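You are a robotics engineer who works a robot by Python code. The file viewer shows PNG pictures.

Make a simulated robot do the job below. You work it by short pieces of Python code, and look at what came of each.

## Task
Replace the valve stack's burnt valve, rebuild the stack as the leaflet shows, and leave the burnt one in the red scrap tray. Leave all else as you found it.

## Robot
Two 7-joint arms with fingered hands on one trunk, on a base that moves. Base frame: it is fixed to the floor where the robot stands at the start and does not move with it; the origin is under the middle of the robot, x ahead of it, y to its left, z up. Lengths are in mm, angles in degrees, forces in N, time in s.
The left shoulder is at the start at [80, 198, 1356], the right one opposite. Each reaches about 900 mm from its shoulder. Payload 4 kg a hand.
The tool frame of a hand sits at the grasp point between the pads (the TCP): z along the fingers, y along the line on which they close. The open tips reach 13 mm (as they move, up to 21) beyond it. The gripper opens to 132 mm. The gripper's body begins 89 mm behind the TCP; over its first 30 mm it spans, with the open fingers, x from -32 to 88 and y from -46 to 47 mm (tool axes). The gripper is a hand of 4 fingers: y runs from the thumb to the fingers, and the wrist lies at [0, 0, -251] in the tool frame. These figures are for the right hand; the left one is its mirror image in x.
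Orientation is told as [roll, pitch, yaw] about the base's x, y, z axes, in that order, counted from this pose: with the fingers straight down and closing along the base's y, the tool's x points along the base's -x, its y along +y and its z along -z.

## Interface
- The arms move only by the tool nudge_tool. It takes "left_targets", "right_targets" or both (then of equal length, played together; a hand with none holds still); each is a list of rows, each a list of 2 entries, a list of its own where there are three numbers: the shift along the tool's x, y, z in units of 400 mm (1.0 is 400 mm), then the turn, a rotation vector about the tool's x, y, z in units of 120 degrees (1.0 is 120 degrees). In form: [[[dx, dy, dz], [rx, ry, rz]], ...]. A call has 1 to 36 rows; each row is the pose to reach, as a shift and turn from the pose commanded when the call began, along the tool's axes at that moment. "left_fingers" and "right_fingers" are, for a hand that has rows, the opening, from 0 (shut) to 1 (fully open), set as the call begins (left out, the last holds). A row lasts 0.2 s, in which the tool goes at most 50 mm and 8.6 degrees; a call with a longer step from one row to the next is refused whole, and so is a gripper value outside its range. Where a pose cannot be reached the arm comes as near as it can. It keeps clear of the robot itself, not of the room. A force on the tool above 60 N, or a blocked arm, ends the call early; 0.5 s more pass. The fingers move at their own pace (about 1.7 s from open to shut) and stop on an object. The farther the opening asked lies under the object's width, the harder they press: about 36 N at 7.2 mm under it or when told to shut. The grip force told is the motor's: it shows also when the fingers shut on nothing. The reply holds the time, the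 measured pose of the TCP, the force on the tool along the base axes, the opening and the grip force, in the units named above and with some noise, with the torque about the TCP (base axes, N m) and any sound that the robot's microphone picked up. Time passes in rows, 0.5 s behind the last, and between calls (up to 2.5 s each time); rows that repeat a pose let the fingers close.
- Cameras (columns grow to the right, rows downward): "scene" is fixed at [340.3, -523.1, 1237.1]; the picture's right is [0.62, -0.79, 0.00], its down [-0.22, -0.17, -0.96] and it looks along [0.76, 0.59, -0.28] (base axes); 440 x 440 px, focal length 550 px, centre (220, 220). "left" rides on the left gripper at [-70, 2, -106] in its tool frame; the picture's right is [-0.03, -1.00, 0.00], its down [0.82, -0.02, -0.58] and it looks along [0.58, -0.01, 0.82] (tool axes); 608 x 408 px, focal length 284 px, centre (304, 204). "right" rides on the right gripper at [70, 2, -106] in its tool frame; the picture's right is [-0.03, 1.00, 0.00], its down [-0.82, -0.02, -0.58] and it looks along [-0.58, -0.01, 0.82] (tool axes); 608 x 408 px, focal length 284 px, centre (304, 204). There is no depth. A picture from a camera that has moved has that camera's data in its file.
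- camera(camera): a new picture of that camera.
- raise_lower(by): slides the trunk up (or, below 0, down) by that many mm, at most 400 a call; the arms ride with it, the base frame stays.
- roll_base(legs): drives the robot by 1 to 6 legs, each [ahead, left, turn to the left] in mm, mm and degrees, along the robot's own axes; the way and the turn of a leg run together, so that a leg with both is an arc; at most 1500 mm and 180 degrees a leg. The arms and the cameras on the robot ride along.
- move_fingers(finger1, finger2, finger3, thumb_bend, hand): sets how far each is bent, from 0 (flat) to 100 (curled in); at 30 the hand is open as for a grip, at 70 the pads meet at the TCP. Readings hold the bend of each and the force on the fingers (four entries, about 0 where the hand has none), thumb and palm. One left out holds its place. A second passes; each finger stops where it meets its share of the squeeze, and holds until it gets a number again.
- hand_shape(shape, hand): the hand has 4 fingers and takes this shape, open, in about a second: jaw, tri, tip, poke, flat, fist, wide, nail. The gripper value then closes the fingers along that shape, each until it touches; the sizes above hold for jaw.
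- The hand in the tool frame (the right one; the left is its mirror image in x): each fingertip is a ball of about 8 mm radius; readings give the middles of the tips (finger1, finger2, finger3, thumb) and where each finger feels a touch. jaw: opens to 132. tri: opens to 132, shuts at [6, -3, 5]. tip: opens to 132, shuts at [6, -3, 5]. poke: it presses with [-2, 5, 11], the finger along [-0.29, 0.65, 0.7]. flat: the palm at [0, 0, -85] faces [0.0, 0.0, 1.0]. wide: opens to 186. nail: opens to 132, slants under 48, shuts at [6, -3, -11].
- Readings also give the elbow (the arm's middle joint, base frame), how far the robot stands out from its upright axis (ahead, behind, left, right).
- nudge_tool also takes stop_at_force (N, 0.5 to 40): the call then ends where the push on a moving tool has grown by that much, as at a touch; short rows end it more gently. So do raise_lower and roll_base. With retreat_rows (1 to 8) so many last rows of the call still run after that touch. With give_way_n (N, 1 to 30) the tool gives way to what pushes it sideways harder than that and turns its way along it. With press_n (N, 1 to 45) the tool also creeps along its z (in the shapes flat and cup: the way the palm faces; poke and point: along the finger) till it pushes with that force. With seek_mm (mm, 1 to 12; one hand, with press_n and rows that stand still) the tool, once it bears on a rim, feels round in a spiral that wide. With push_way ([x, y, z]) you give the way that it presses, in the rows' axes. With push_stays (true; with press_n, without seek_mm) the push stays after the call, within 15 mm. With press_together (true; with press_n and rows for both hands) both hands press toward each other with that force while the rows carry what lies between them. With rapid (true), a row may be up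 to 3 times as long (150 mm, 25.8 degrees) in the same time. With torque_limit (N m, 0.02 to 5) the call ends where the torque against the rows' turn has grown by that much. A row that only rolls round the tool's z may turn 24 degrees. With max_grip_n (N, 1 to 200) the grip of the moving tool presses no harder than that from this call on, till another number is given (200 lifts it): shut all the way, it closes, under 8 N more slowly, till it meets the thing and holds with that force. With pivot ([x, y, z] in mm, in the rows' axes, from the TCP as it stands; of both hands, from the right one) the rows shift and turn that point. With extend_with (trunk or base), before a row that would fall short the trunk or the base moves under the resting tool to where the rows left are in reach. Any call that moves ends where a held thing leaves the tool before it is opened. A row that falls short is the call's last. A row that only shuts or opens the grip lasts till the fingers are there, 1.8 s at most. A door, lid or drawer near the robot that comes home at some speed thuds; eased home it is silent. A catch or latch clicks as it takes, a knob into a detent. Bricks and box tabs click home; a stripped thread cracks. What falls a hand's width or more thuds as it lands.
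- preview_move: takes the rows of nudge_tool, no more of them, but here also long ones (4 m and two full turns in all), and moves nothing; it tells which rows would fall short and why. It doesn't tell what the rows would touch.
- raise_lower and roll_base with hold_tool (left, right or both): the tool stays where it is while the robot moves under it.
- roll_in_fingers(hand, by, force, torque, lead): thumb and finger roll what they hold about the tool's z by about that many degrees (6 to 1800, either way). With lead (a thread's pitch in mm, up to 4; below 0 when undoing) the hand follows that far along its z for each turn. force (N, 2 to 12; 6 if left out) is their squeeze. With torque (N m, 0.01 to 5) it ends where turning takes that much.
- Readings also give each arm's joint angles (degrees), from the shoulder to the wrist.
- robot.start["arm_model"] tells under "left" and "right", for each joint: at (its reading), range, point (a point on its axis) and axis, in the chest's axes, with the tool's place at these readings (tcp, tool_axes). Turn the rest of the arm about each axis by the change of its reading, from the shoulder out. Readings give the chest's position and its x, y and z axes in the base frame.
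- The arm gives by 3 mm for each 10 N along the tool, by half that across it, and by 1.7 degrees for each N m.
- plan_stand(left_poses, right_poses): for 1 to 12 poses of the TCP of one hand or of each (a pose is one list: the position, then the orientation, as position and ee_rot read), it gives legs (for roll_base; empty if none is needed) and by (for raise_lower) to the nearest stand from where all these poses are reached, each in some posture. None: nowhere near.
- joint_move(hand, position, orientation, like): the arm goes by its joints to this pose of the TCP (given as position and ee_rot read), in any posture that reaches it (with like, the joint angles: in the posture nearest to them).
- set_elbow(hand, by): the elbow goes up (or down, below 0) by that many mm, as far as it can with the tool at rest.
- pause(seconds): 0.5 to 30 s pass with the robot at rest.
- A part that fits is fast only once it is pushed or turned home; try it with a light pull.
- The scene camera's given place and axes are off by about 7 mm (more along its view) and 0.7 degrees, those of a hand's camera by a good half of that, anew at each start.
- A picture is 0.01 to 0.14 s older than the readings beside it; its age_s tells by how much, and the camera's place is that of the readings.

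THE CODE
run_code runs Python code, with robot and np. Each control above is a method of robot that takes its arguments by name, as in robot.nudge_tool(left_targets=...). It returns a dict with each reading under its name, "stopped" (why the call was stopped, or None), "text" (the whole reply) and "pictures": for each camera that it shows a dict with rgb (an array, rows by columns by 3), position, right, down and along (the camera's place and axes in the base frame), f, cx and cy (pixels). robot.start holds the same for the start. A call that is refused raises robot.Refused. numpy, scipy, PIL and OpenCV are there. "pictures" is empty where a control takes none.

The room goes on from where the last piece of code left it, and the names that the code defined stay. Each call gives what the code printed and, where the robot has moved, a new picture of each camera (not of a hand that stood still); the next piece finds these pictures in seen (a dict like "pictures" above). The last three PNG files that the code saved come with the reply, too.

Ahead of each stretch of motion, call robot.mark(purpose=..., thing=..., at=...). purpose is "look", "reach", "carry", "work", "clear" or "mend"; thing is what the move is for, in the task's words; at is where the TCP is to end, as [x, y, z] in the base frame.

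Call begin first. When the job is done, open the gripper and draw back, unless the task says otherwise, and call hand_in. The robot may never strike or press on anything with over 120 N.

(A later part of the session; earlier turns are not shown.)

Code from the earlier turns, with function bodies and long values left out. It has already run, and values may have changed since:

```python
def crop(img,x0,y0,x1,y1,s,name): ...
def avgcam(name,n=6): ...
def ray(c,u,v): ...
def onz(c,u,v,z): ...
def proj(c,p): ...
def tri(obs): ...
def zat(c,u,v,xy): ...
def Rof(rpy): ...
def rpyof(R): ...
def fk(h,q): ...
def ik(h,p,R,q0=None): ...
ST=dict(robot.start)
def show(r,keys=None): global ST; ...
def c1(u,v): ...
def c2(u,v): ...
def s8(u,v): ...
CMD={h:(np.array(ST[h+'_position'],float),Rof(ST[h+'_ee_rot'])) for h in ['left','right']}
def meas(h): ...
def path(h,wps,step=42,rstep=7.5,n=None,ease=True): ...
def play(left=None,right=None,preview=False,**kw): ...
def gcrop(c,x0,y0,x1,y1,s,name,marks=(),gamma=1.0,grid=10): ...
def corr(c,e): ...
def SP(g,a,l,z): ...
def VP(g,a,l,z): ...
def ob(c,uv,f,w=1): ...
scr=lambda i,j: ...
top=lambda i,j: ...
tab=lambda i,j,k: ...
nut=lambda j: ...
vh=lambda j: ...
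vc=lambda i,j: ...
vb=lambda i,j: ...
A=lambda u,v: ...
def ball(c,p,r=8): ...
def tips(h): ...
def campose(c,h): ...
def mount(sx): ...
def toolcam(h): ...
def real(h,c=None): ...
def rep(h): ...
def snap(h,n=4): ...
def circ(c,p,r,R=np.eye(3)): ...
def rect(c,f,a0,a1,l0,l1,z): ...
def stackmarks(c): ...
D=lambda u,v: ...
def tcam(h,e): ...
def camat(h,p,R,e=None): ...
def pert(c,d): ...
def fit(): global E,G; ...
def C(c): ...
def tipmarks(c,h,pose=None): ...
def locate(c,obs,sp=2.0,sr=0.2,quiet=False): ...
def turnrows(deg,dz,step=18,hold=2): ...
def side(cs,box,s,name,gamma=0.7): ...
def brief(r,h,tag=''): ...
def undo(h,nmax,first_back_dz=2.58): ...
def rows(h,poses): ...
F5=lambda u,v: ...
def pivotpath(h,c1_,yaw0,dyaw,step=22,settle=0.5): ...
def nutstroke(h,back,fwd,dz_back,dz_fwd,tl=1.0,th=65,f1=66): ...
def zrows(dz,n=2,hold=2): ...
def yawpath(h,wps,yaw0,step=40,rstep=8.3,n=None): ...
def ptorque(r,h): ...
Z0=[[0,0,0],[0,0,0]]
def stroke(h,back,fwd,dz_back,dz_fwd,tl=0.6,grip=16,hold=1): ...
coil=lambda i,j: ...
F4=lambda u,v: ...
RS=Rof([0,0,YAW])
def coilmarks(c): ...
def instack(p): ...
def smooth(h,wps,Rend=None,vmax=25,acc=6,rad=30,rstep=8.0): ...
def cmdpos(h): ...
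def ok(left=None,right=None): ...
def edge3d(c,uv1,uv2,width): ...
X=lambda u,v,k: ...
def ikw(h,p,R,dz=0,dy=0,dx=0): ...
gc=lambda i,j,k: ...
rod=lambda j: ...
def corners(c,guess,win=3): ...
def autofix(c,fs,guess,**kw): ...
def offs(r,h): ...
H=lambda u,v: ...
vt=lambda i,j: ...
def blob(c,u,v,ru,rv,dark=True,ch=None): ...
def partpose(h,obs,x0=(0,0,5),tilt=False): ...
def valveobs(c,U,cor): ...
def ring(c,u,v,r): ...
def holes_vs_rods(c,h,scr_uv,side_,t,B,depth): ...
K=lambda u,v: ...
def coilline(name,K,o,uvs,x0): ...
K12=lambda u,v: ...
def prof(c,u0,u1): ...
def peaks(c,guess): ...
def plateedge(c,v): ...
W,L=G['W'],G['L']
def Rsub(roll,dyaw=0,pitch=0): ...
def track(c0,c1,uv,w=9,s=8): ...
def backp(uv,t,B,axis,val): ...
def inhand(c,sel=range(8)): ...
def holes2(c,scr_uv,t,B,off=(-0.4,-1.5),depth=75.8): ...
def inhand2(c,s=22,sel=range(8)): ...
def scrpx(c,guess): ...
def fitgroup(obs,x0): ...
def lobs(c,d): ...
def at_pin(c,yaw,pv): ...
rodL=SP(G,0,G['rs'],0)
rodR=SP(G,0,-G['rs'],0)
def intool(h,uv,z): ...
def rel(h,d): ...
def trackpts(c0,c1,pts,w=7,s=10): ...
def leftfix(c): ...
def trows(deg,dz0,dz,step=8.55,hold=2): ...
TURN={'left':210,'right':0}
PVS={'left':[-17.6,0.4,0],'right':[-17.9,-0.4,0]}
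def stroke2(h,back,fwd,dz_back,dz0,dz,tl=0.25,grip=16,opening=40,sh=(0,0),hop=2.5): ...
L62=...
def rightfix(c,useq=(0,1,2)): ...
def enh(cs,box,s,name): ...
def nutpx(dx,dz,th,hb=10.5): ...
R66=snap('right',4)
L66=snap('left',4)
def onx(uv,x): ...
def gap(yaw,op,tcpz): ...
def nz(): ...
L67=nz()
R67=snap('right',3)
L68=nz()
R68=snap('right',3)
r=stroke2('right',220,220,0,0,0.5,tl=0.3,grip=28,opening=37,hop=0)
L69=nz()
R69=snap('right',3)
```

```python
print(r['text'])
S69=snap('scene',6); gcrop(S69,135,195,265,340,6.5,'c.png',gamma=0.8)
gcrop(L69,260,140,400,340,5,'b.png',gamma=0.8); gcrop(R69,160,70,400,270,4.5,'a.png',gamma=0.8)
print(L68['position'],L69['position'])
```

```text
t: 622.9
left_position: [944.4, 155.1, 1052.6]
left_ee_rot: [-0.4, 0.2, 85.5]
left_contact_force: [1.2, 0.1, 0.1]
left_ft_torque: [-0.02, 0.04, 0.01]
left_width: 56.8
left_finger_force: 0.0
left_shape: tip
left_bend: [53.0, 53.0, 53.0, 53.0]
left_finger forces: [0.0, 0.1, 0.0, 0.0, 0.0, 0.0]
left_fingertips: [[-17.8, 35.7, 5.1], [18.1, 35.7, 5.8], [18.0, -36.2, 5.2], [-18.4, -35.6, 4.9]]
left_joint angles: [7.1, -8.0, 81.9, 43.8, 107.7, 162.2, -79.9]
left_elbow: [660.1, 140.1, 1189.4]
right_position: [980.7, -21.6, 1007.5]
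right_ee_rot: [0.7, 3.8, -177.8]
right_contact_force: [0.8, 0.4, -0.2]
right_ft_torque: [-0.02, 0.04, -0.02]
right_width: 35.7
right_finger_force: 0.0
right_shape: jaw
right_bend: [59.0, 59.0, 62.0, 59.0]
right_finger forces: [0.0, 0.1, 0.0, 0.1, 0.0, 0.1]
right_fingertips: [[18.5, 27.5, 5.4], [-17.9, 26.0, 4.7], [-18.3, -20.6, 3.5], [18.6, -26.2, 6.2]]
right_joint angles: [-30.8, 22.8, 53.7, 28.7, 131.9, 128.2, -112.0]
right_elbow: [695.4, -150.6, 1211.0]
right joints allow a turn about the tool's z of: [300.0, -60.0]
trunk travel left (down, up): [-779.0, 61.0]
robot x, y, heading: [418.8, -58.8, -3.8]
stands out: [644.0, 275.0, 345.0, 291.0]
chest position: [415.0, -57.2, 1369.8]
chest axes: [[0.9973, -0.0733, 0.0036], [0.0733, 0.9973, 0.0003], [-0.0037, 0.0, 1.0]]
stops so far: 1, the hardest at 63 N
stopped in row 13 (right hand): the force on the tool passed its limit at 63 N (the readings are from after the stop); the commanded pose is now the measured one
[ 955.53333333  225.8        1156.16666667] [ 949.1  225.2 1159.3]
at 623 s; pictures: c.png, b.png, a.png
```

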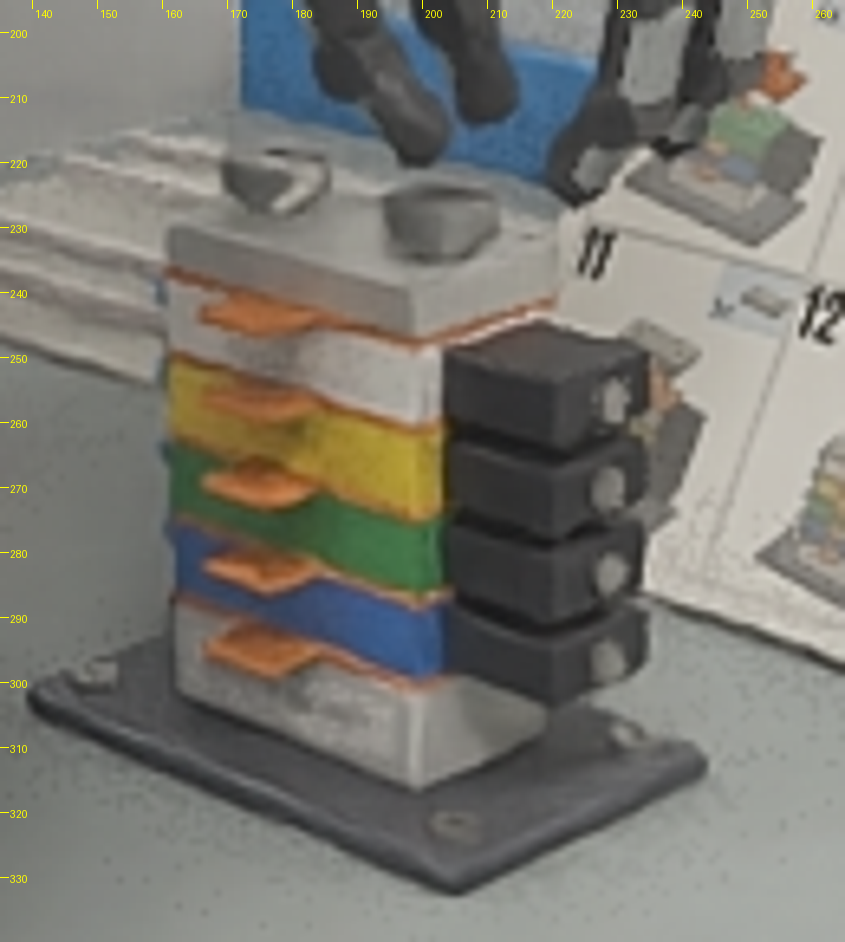

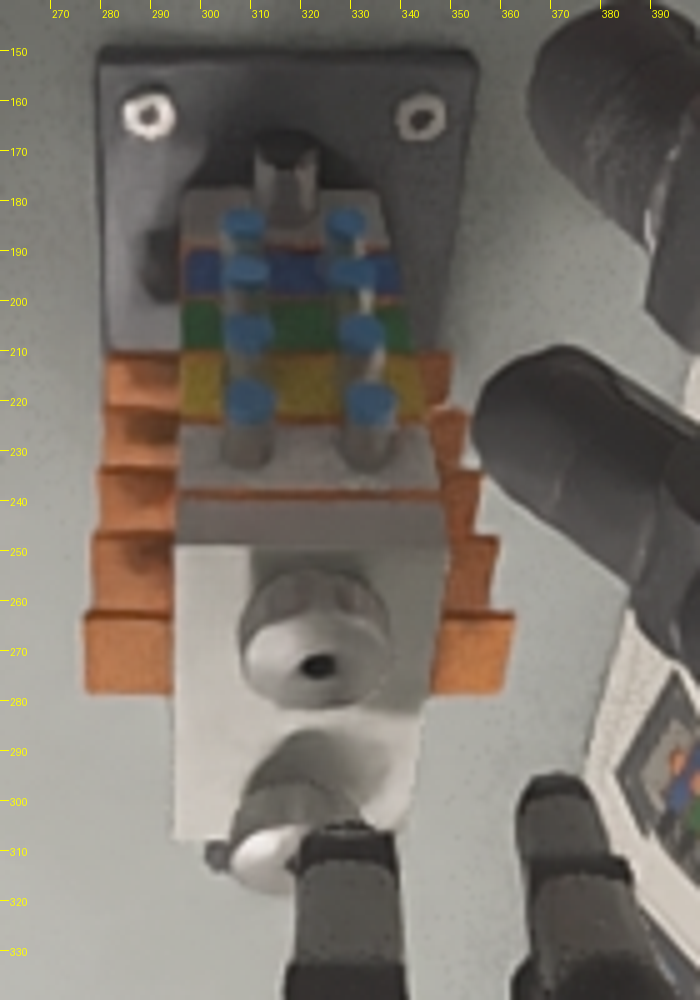

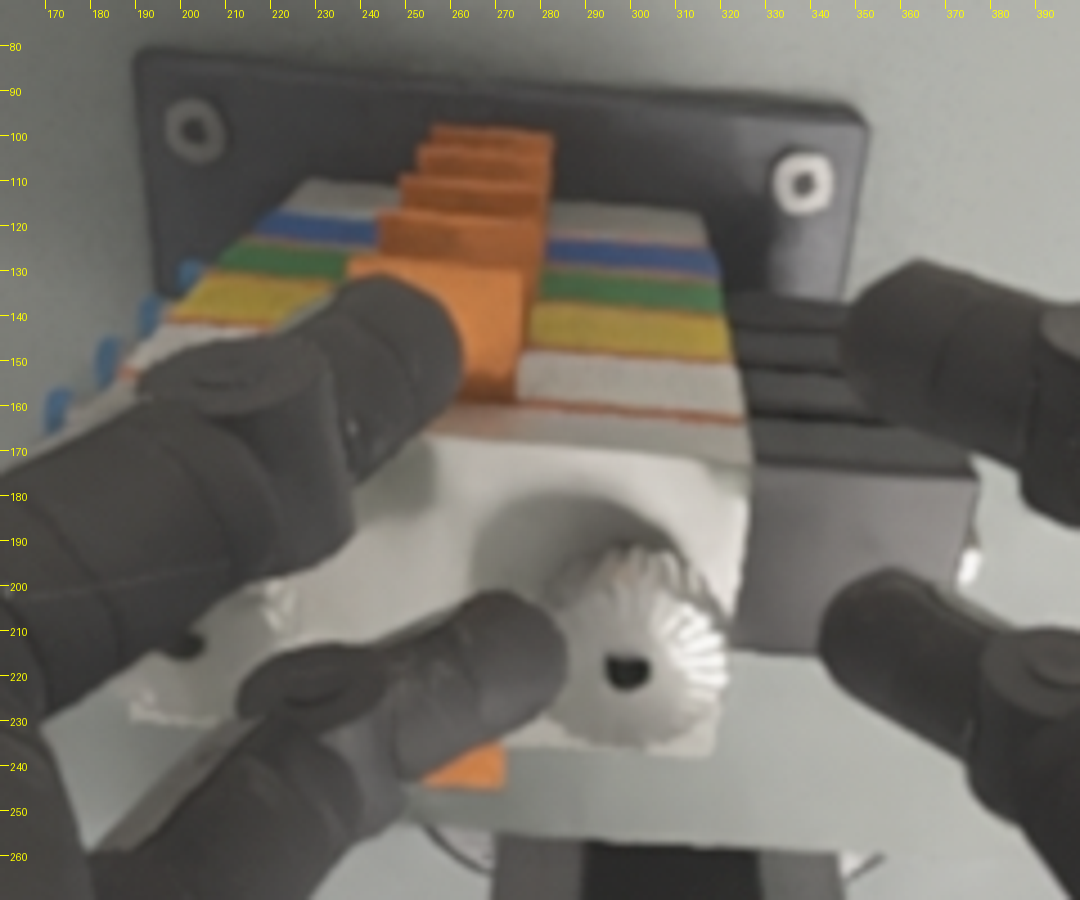

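```python
L69['d']=np.zeros(6)
sl3=scrpx(L69,[(290,163),(344,163.5)])
locate(L69,[(sl3[0],SP(G,-32,62,G['zs'])),(sl3[1],SP(G,32,62,G['zs'])),((295,249),SP(G,-W,L,G['zt'])),((349.6,249.3),SP(G,W,L,G['zt'])),((295,308),SP(G,-W,-L,G['zt']))],sp=3,sr=0.2)
hl_=scrpx(L69,[(323.5,273)])[0]; print('left nut',zat(C(L69),*hl_,rodL[:2]))
R69['d']=np.zeros(6)
sr3=scrpx(R69,[(203.3,99),(338.6,110.7)])
p,R=locate(R69,[(sr3[0],SP(G,32,62,G['zs'])),(sr3[1],SP(G,32,-62,G['zs'])),((327,173.5),SP(G,W,-L,G['zt'])),((318.5,238),SP(G,-W,-L,G['zt']))],sp=3,sr=0.2)
print('right nut',zat(C(R69),299.2,218.6,rodR[:2]),'left',zat(C(R69),201,213.3,rodL[:2]))
L68['d']=L62['d'].copy(); print('before',zat(C(L68),*scrpx(L68,[(308,318.1)])[0],rodR[:2]),zat(C(L68),*scrpx(L68,[(310,278.3)])[0],rodL[:2]))
print([(y,round(float(gap(y,40,997)),1)) for y in (130,140,146,152,158,165,176)])
```

```text
[[289.04 158.52]
 [344.32 164.06]]
locate left [ 940.   155.9 1054.4] [-0.42  0.25 85.47] d [-6.1   1.02  1.26 -0.06 -0.03 -0.03] res [ 0.3  3.5  0.1 -1.2 -0.4 -0.2  0.4 -0.  -0.5  0. ]
[[324.02 273.41]]
left nut [953.41121573  40.04939195 997.2940443 ]
[[203.26  99.31]
 [338.5  111.03]]
locate right [ 977.1  -17.3 1013.9] [   1.05    3.75 -177.75] d [-4.81  2.91  5.29 -0.25 -0.09  0.01] res [ 0.2  0.2  0.4 -0.6 -0.1  0.2 -0.4  0.2]
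right nut [948.00717543 -15.19090487 995.26795415] left [952.3571201   40.35109013 996.16210238]
[[307.91 318.61]]
[[309.98 278.49]]
before [948.25702534 -15.70170356 997.53103745] [952.39356872  39.98637452 996.80649267]
[(130, 19.0), (140, 13.0), (146, 9.5), (152, 6.3), (158, 3.5), (165, 1.2), (176, -0.2)]
at 623 s; pictures: none, as the robot has not moved
```

```python
r=robot.pause(seconds=1.0); show(r); print(r['chest position'],r['chest axes'],r['robot x, y, heading'],r['right_fingertips'])
L70=snap('left',4); R70=snap('right',4)
gcrop(L70,260,140,400,340,5,'b.png',gamma=0.8); gcrop(R70,160,70,400,270,4.5,'a.png',gamma=0.8)
```

```text
stopped: None
left [954.0, 155.0, 1048.1] [0.0, 0.3, 85.4] F [0.8, 0.4, 0.1] T [0.01, 0.02, 0.01] w 56.8 grip 0.2 [0.0, 0.1, 0.0, 0.0, 0.0, 0.0]
right [989.4, -21.3, 1004.4] [0.8, 3.4, -177.5] F [0.0, 1.0, -0.3] T [0.01, -0.03, 0.0] w 36.4 grip 0.0 [0.0, 0.0, 0.1, 0.1, 0.0, 0.1]
t: 623.9 | stops so far: 1, the hardest at 63 N
[426.5, -56.5, 1369.9] [[0.9973, -0.0738, -0.0042], [0.0738, 0.9973, -0.0012], [0.0043, 0.0009, 1.0]] [424.7, -55.8, -4.3] [[18.5, 27.5, 5.4], [-17.9, 26.0, 4.7], [-18.2, -27.1, 6.3], [18.6, -26.2, 6.2]]
at 624 s; pictures: scene, right, left, b.png, a.png
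```

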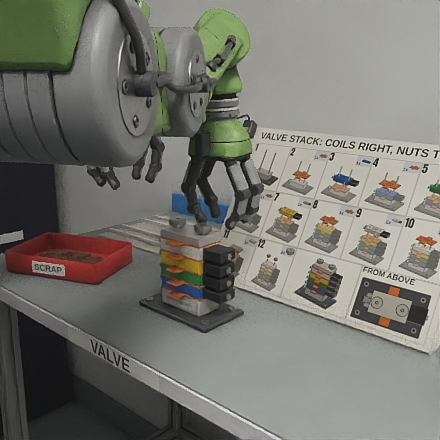

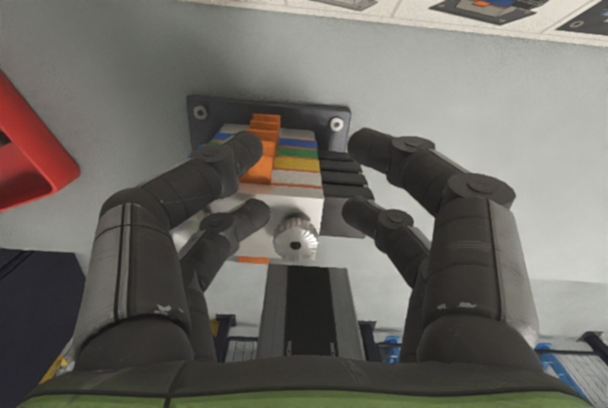

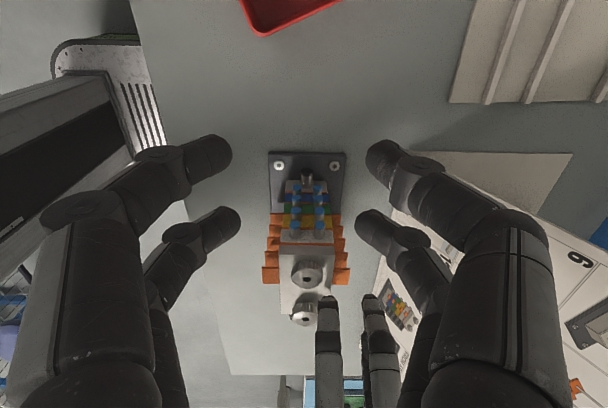

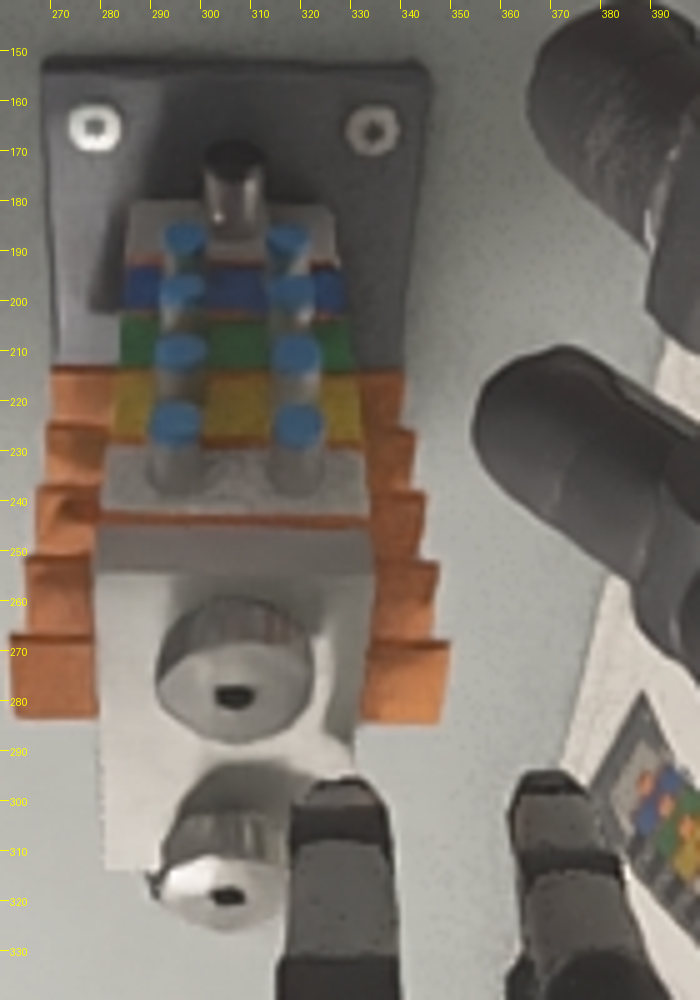

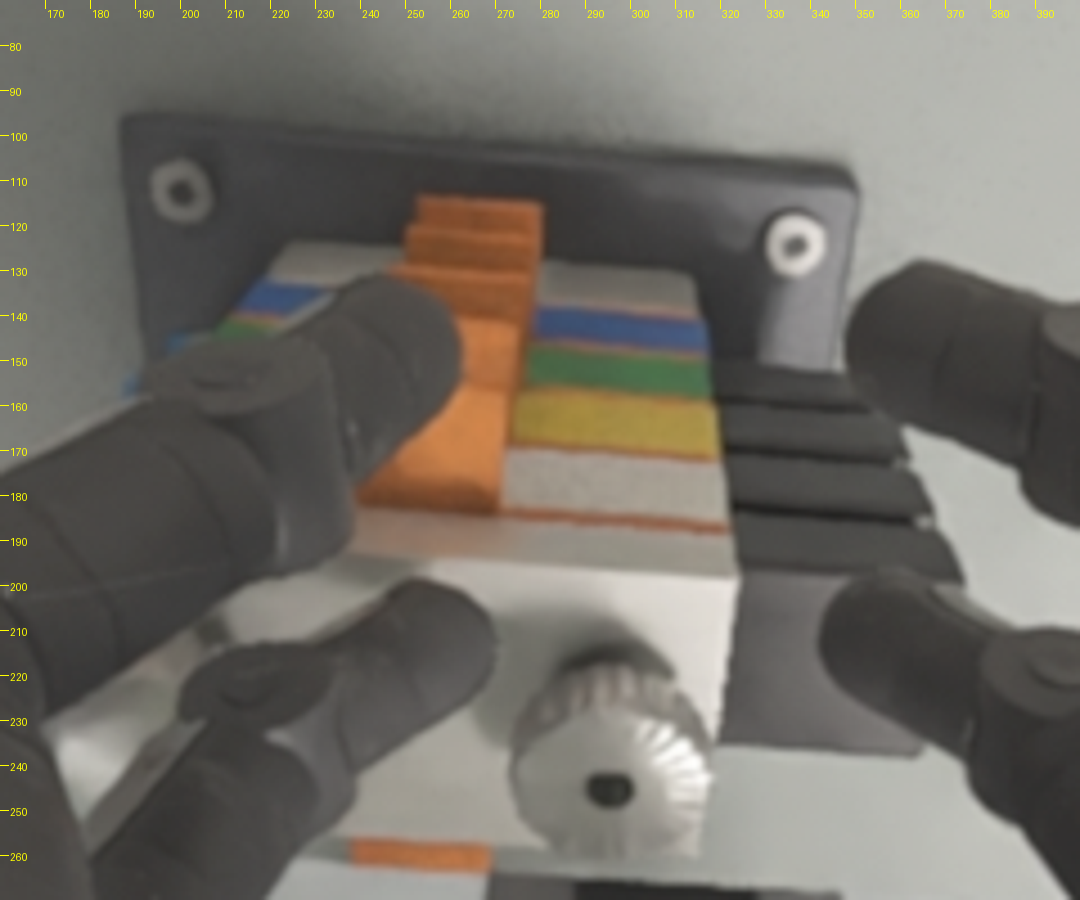

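```python
L70['d']=np.zeros(6)
locate(L70,[((279,165.4),SP(G,-32,62,G['zs'])),((334.6,166.2),SP(G,32,62,G['zs'])),((279.3,254.2),SP(G,-W,L,G['zt'])),((335,254.8),SP(G,W,L,G['zt'])),((281,314),SP(G,-W,-L,G['zt']))],sp=3,sr=0.2)
a,b=scrpx(L70,[(307,279),(305.6,319)]); print('left nut',zat(C(L70),*a,rodL[:2]),'right nut',zat(C(L70),*b,rodR[:2]))
R70['d']=np.zeros(6)
sr3=scrpx(R70,[(200.3,112.5),(336.7,124.3)])
p70,R_70=locate(R70,[(sr3[0],SP(G,32,62,G['zs'])),(sr3[1],SP(G,32,-62,G['zs'])),((324,198.3),SP(G,W,-L,G['zt'])),((315.5,260.3),SP(G,-W,-L,G['zt']))],sp=3,sr=0.2)
print('right nut',zat(C(R70),295.5,245.5,rodR[:2]))
print(cmdpos('right')[0],cmdpos('left')[0])
```

```text
locate left [ 953.5  156.2 1049. ] [ 0.06  0.2  85.57] d [-0.91  0.82  0.08  0.17  0.05  0.04] res [-0.2 -0.3 -0.1  0.  -0.3  0.1  0.3  0.4  0.4 -0.5]
[[307.   279.42]
 [305.71 319.39]]
left nut [952.25004212  39.98809834 996.94929121] right nut [948.46885435 -15.71368322 997.50026668]
[[200.49 112.94]
 [336.58 124.83]]
locate right [ 988.4  -19.1 1004.6] [   1.02    3.36 -177.46] d [-1.72 -0.32 -0.78 -0.22 -0.05  0.  ] res [-0.   0.2  0.7 -0.2 -0.   0.2 -0.4 -0.3]
right nut [948.01670483 -15.07062716 996.82394457]
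[ 987.41036775  -20.39673967 1005.62398178] [ 952.40052174  156.01050103 1049.50005893]
at 624 s; pictures: scene
```

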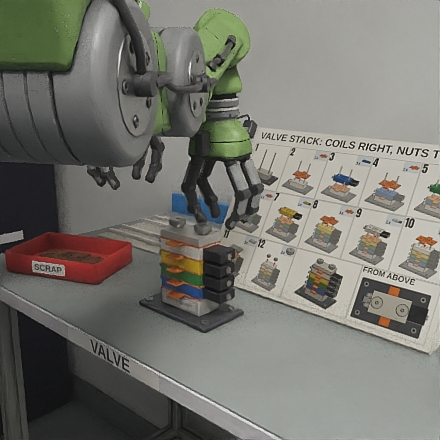

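```python
CMD['right']=(np.array([987.6,-20.2,1005.4]),Rof([0.8,3.5,-177.6]))
pvr=np.array([-17.9,-0.4,0])
tg=at_pin(rodR+[0,0,1012],146,pvr)
robot.mark(purpose="mend",thing="right nut",at=(tg[0]-[0,0,13]).round(0).tolist())
p0=CMD['right'][0]
pr=smooth('right',[p0+[-2,0,10],tg[0]+[2,0,3],tg[0]],tg[1],vmax=8,acc=3,rad=8,rstep=7)
print(len(pr))
r=play(right=pr+[pr[-1]]*3,right_fingers=40/132,stop_at_force=8)
R71=snap('right',4); gcrop(R71,160,40,440,270,4,'a.png',gamma=0.8)
```

```text
7
stopped: None
right [963.2, -26.4, 1011.9] [0.1, 0.1, 146.1] F [0.1, 0.1, -0.8] T [0.02, 0.0, 0.01] w 39.7 grip 0.0 [0.1, 0.0, 0.0, 0.1, 0.0, 0.0]
t: 626.2 | right joints allow a turn about the tool's z of: [270.0, -100.0] | stops so far: 1, the hardest at 63 N
right err [ 0.6 -0.4 -0.1]
at 626 s; pictures: scene, right, a.png
```

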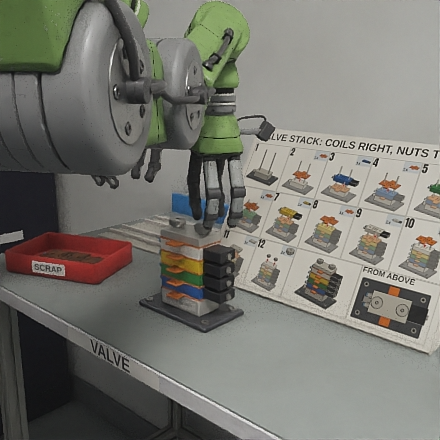

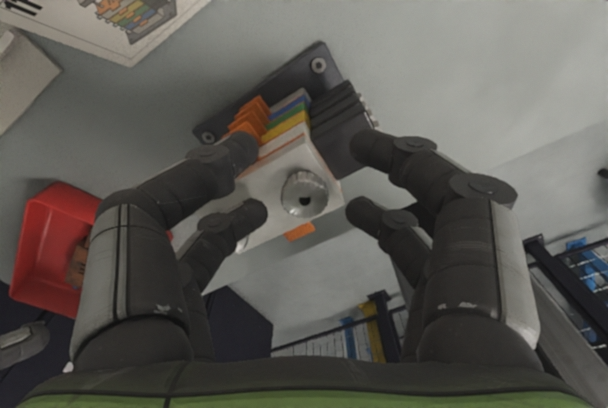

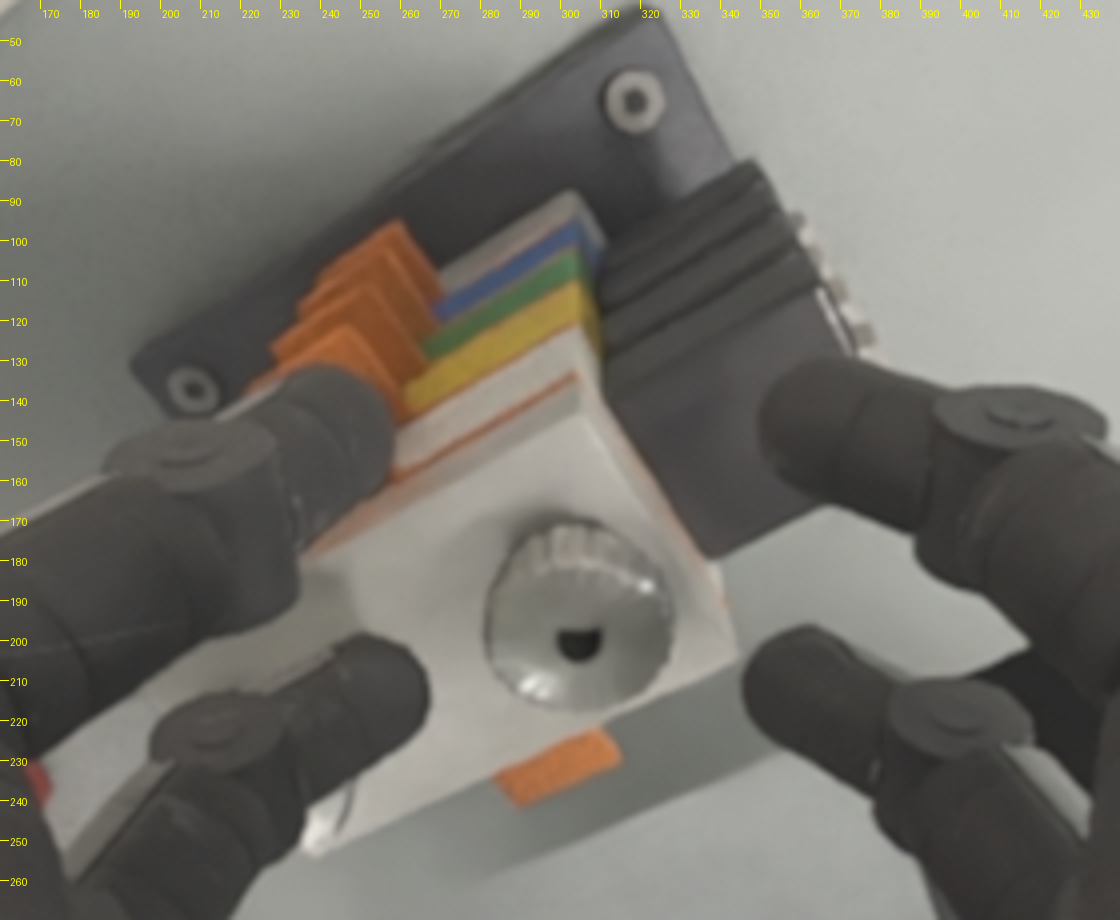

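```python
R71['d']=np.zeros(6)
s=scrpx(R71,[(208.3,137.3),(318.7,65.3)])
p,R=locate(R71,[(s[0],SP(G,32,62,G['zs'])),(s[1],SP(G,32,-62,G['zs'])),((305,143),SP(G,W,-L,G['zt'])),((344,204.5),SP(G,-W,-L,G['zt'])),((304.7,200.6),rodR+[0,0,997.3])],sp=3,sr=0.2)
n_=intool('right',(304.7,200.6),p[2]-997.3); print(n_, R.T@(rodR+[0,0,997.3]-p))
d=n_-[-17.8,0.5,1.3]; print(d)
pr=smooth('right',[rel('right',d)],vmax=4,acc=2)
r=play(right=pr+[pr[-1]],stop_at_force=4); print(r.get('right_touch'))
R72=snap('right',4); gcrop(R72,230,160,380,270,6,'a.png',gamma=0.8)
```

```text
[[209.12 137.03]
 [318.64  65.63]]
locate right [ 962.3  -24.9 1013. ] [  0.24  -0.11 146.18] d [ 0.09 -0.47  1.48 -0.04  0.09  0.19] res [-0.   0.6  0.5 -0.3 -0.8 -0.  -0.1 -0.3  0.5  0.1]
[-16.88861593  -0.00314839  15.74050745] [-17.00202823   0.25416369  15.77323385]
[ 0.91138407 -0.50314839 14.44050745]
stopped: None
right [963.4, -26.6, 998.5] [0.1, 0.1, 146.1] F [-0.3, 0.0, -0.4] T [-0.01, 0.0, 0.01] w 39.7 grip 0.1 [0.1, 0.0, 0.1, 0.0, 0.0, 0.1]
t: 627.6 | right joints allow a turn about the tool's z of: [270.0, -100.0] | stops so far: 1, the hardest at 63 N
right err [-0.3 -0.5  0.9]
None
at 628 s; pictures: scene, right, a.png
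```

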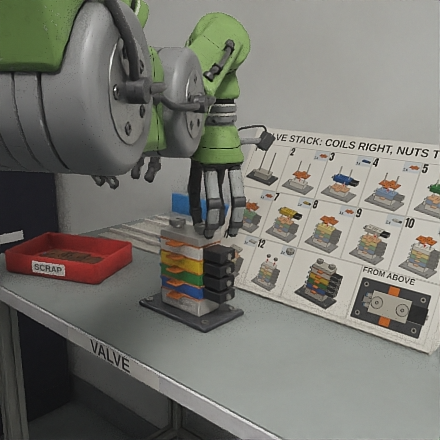

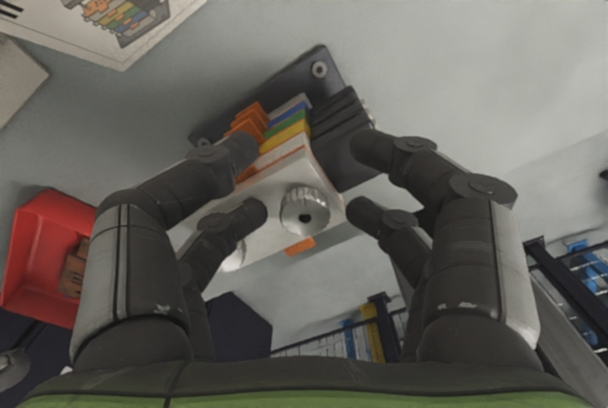

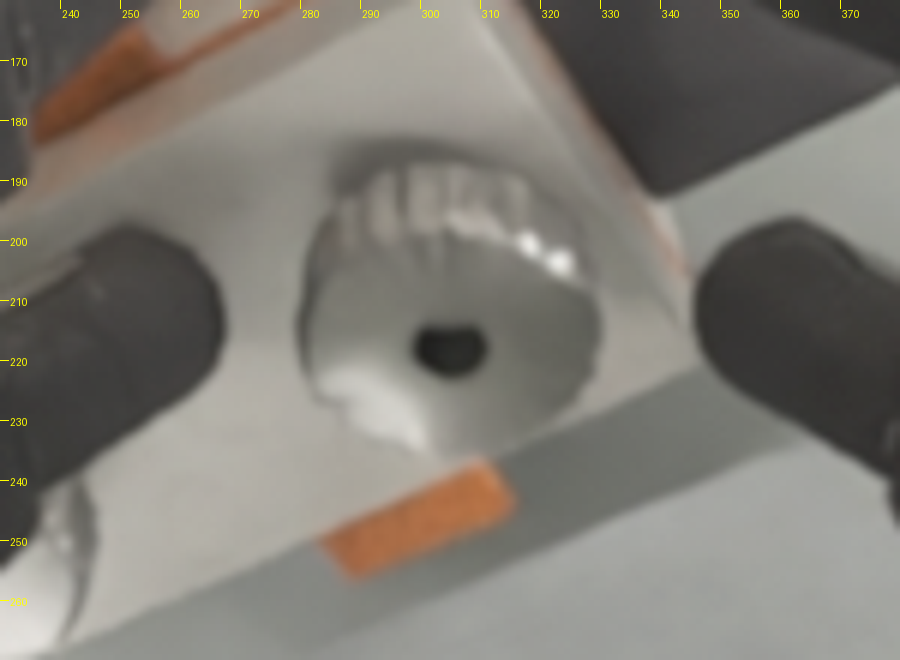

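```python
robot.mark(purpose="work",thing="right nut",at=at_pin(rodR+[0,0,998],21,pvr)[0].round(0).tolist())
r=stroke2('right',0,124,0,0,0.35,tl=0.28,grip=26)
R73=snap('right',3); gcrop(R73,230,160,380,270,6,'a.png',gamma=0.8)
```

```text
turn t 636.2 None [932.6, -22.6, 997.9] [0.0, 0.1, 21.8] F [-2.4, -2.5, 0.3] Tz 0.0 ff 0.0 0.0 tips [18.1, 5.1, 1.1] [17.6, -4.8, 1.6] j7 30.6
   torque 0.026 [None, [-18.1, 13.0, 5.3], [-19.2, -11.8, 4.4], None] [0.0, 24.6, 26.2, 0.0, 0.0, 0.0]
at 636 s; pictures: scene, right, a.png
```

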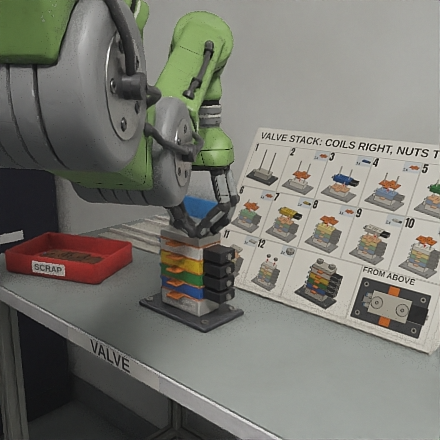

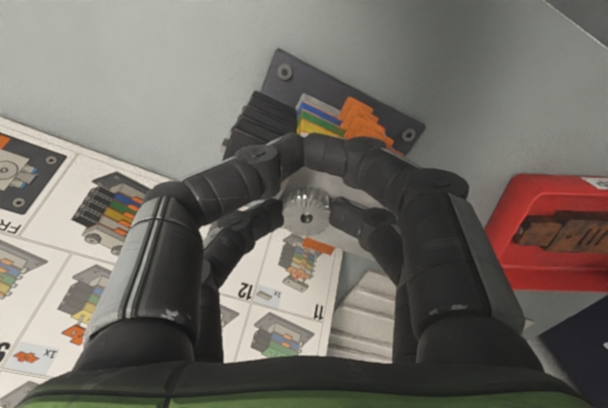

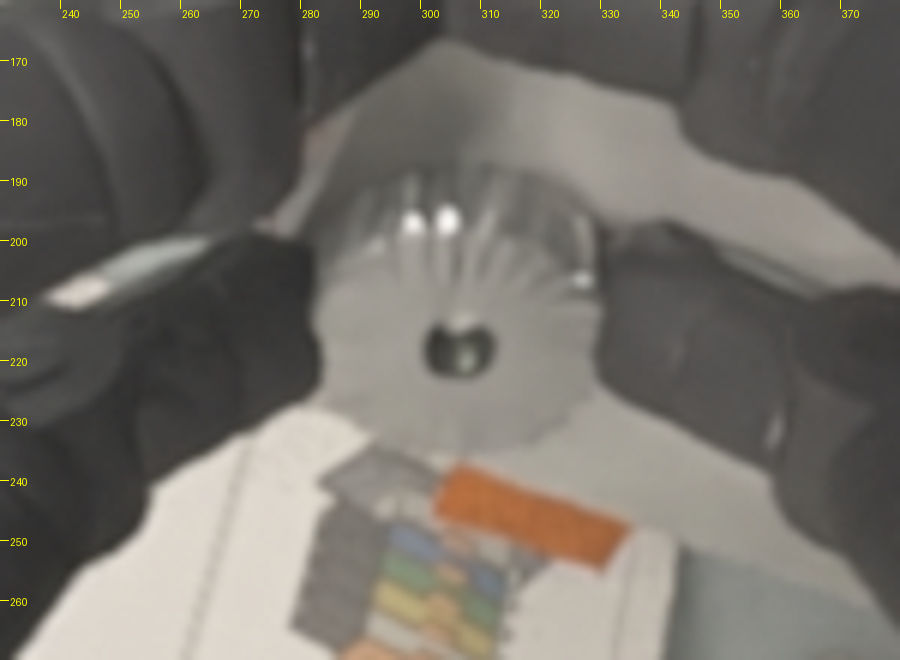

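```python
def windback(h,back,dz=0,sh=(0,0),opening=39):
    rw=turnrows(-back,dz,step=8.4,hold=1)
    for q in rw:
        x=abs(q[1][2]*120/back); q[0][0]=sh[0]/400*x; q[0][1]=sh[1]/400*x
    r=robot.nudge_tool(**{h+'_targets':[Z0,Z0]+rw,h+'_fingers':opening/132},pivot=PVS[h],stop_at_force=10); brief(r,h,'back'); print(r.get(h+'_touch'))
    return r
sh=Rof(ST['right_ee_rot']).T@np.array([-0.3,-0.3,0])
r=windback('right',124,0,sh[:2])
if not r['stopped'] and not any(t is not None for t in (r.get('right_touch') or [])):
    r=stroke2('right',0,166,0,0,0.3,tl=0.28,grip=28); print(r['text'][-200:])
    R74=snap('right',3); gcrop(R74,230,160,380,270,6,'a.png',gamma=0.8)
```

```text
back t 641.4 None [964.2, -25.6, 996.8] [0.3, 0.0, 146.1] F [-0.3, 0.2, -0.2] Tz 0.01 ff 0.1 0.1 tips [18.0, 27.6, 4.8] [18.3, -27.8, 5.3] j7 -80.6
None
turn t 651.1 None [931.5, -9.3, 996.2] [-0.2, 0.3, -19.9] F [-2.2, 1.8, -2.9] Tz 0.17 ff 0.0 0.0 tips [18.8, 3.1, -0.7] [17.8, -6.3, 1.4] j7 70.8
   torque 0.153 [None, [-19.5, 12.9, 4.2], [-17.8, -12.4, 4.0], None] [0.0, 26.0, 26.0, 0.0, 0.0, 0.0]
out: [584.0, 275.0, 347.0, 291.0]
chest position: [425.2, -56.0, 1376.8]
chest axes: [[0.9973, -0.0738, -0.0023], [0.0738, 0.9973, -0.0009], [0.0024, 0.0008, 1.0]]
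stops so far: 1, the hardest at 63 N
at 652 s; pictures: scene, right, a.png
```

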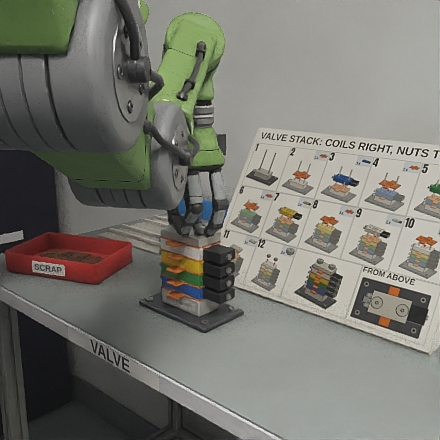

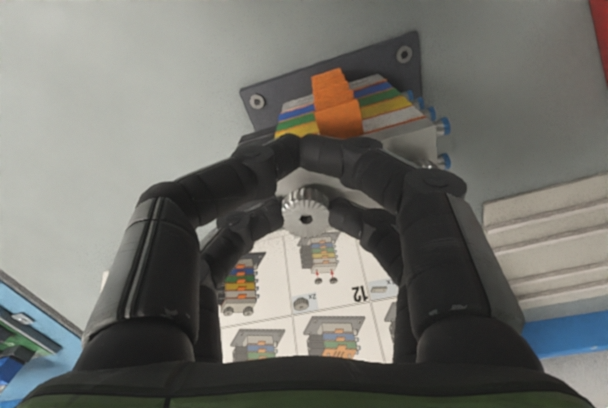

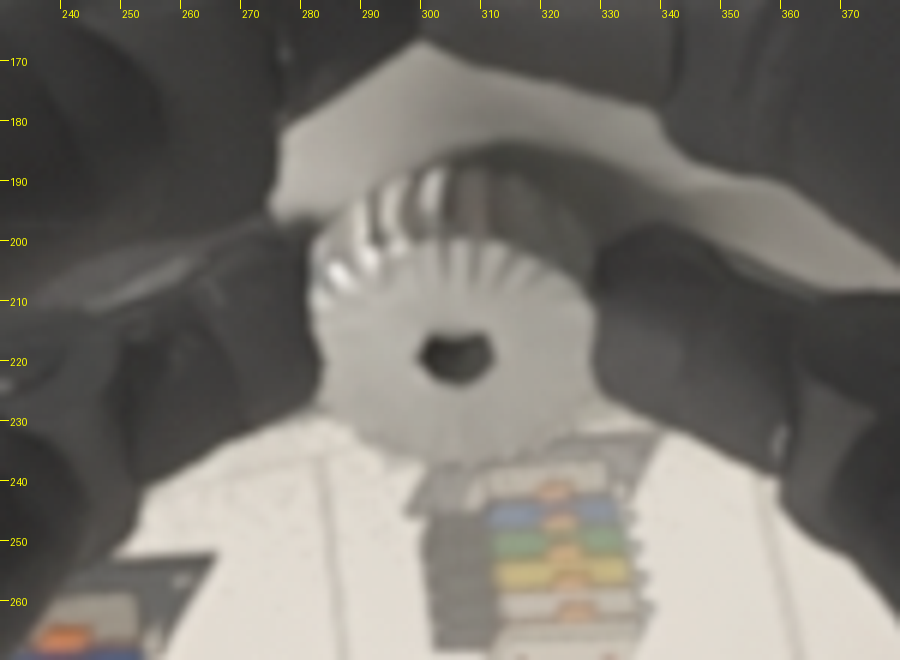

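```python
rw=[[[0,0,0],[0,0,a/120]] for a in (3,8,13,18,22,24,24)]
r=robot.nudge_tool(right_targets=rw,pivot=PVS['right'],torque_limit=0.25); brief(r,'right','snug'); print(round(ptorque(r,'right'),3),r.get('right_touch'),r['right_finger forces'],r['right_bend'])
R75=snap('right',4); R74b=R74
side([R74,R75],(270,175,340,245),9,'a.png',gamma=0.9)
L75=snap('left',4); gcrop(L75,270,245,350,340,9,'b.png',gamma=0.8)
```

```text
snug t 655.6 None [936.0, -3.1, 996.1] [-0.5, -0.1, -43.6] F [-2.6, -1.2, -3.8] Tz 0.19 ff 0.0 0.1 tips [18.8, 3.1, -0.7] [17.8, -6.3, 1.4] j7 93.4
0.238 [None, [-19.7, 11.6, 3.5], [-18.1, -12.9, 3.7], None] [0.0, 25.6, 27.3, 0.0, 0.1, 0.0] [73.0, 65.0, 65.0, 68.0]
at 659 s; pictures: scene, right, a.png, b.png
```

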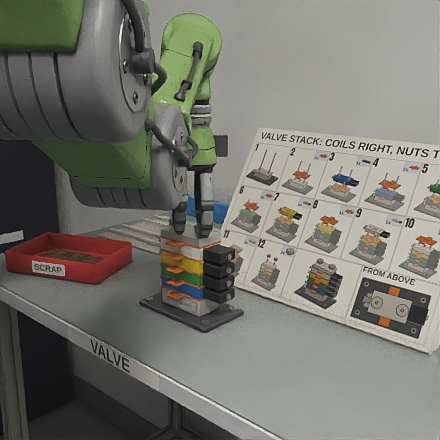

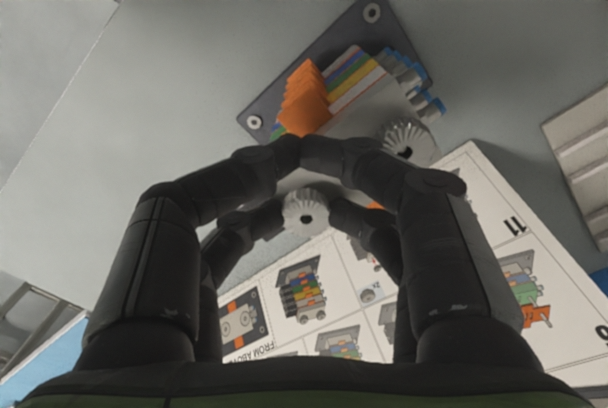

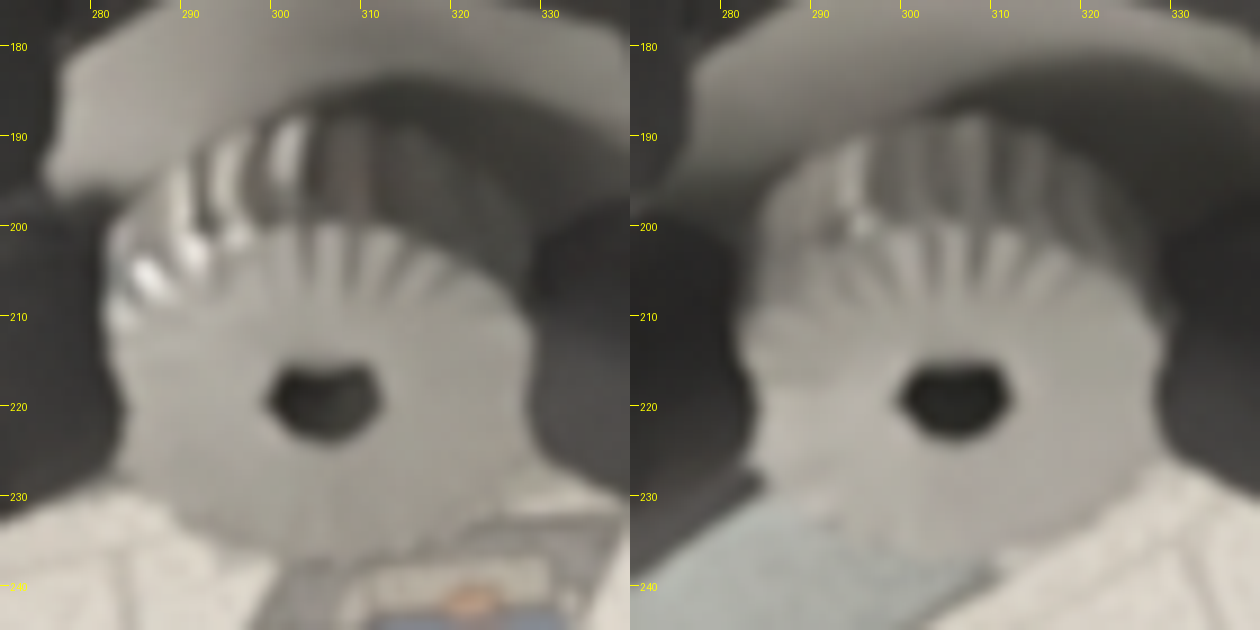

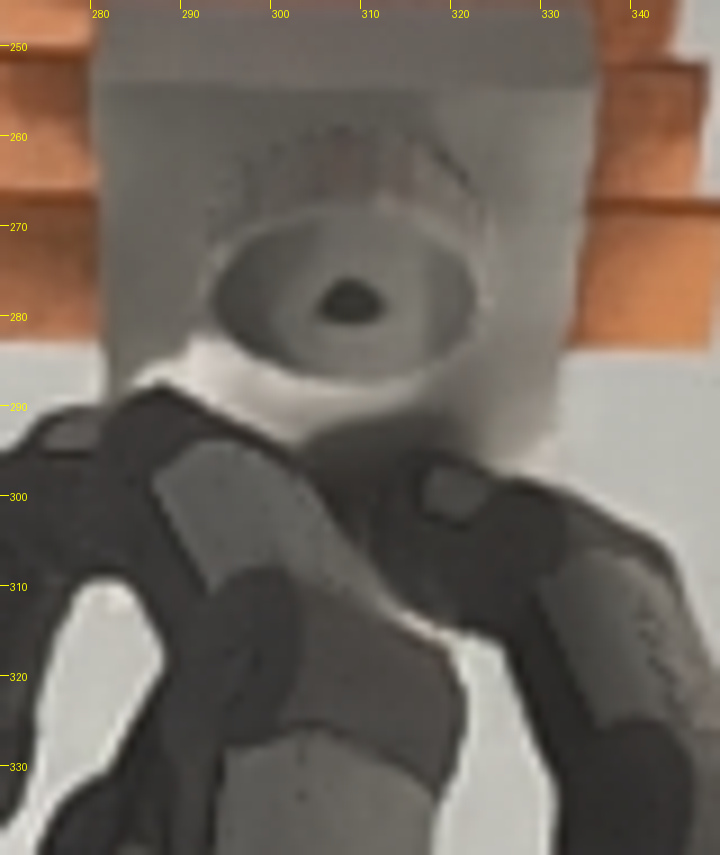

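```python
robot.mark(purpose="clear",thing="right nut",at=[936,-3,1014])
r=robot.move_fingers(hand='right',finger2=59,finger3=59); brief(r,'right'); print(r['right_fingertips'],r.get('right_touch'),r['right_finger forces'])
R76=snap('right',3); R76['d']=np.zeros(6)
s=scrpx(R76,[(255,122),(372,13)])
p,R=locate(R76,[(s[0],SP(G,-32,-62,G['zs'])),(s[1],SP(G,-32,62,G['zs']))],sp=3,sr=0.2)
print(cmdpos('right')[0],meas('right')[0])
gcrop(R76,230,90,450,260,5,'a.png',gamma=0.85)
```

```text
t 660.1 None [936.5, -3.6, 997.0] [-0.4, -0.2, -43.9] F [-0.27, -0.14, -0.18] Tz -0.05 ff 0.0 0.1 tips [18.8, 3.1, -0.7] [17.8, -6.3, 1.4] j7 93.4
[[18.8, 3.1, -0.7], [-18.1, 27.3, 5.2], [-18.0, -26.4, 4.9], [17.8, -6.3, 1.4]] None [0.0, 0.0, 0.1, 0.0, 0.1, 0.0]
[[254.26 121.57]
 [371.16  11.58]]
locate right [935.2  -3.9 997.9] [ -0.5   -0.22 -43.72] d [-0.94 -0.65  0.97 -0.01  0.01  0.04] res [ 0.   0.1 -0.  -0.1]
[936.74505413  -3.65226068 996.94633989] [936.5  -3.6 997. ]
at 660 s; pictures: scene, right, a.png
```

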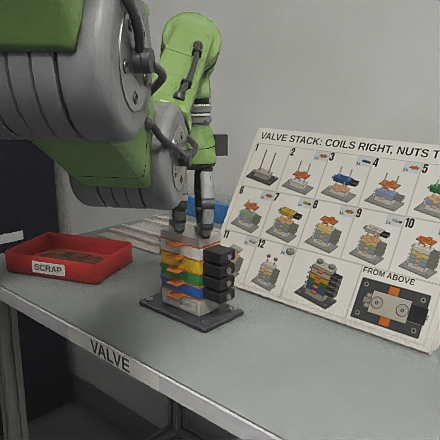

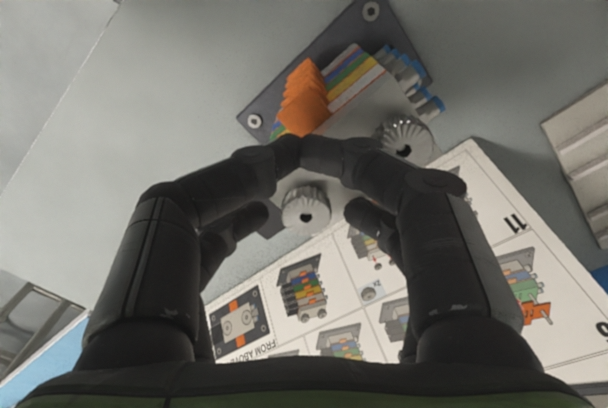

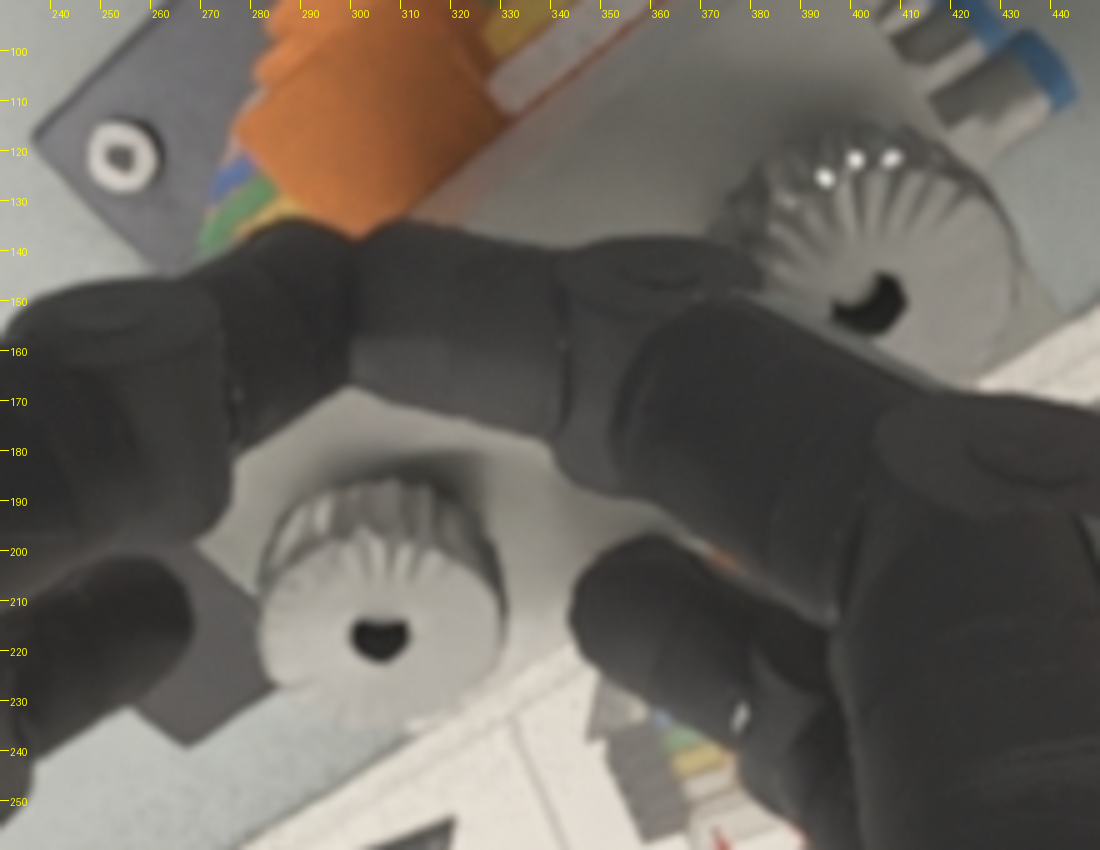

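```python
CMD['right']=(np.array([936.3,-3.7,997.2]),Rof([-0.4,-0.2,-43.8]))
CMD['left']=(np.array([952.0,156,1049.5]),RS)
tg=at_pin(rodL+[0,0,1014],-58,pvr)
p0=CMD['right'][0]
keep=CMD['right']; up=[(p0+[0,0,z],keep[1]) for z in (3,8,14)]
CMD['right']=up[-1]
pr=up+smooth('right',[p0+[0,0,21],tg[0]+[0,-10,4],tg[0]],tg[1],vmax=14,acc=4,rad=10)
CMD['right']=keep
pl=smooth('left',[[860,300,1090]],vmax=30,acc=8)
print(len(pl),len(pr))
robot.mark(purpose="mend",thing="left nut (check after the bump)",at=(tg[0]-[0,0,16]).round(0).tolist())
if ok(pl,pr):
    r=play(pl,pr+[pr[-1]]*2,left_fingers=0.75)
    R77=snap('right',4); gcrop(R77,160,40,440,290,4,'a.png',gamma=0.8)
```

```text
9 11
left hand would fall short: row 5, 6, 7, 8, 9, 10, 11 (row 5: joint 3, 6 at its end (1 is at the shoulder); short by 7.0 mm and 0.0 degrees; the last pose is in reach with the trunk moved by 50.0 mm; with extend_with the robot looks for a place from which the rows are in reach)
left fingertips at the last pose, as now bent (base frame): [[826.0, 321.0, 1084.0], [824.0, 285.0, 1084.0], [895.0, 280.0, 1084.0], [898.0, 315.0, 1084.0]]
right fingertips at the last pose, as now bent (base frame): [[937.0, 72.0, 1014.0], [976.0, 54.0, 1009.0], [930.0, 26.0, 1009.0], [929.0, 68.0, 1013.0]]
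at 660 s; pictures: scene
```

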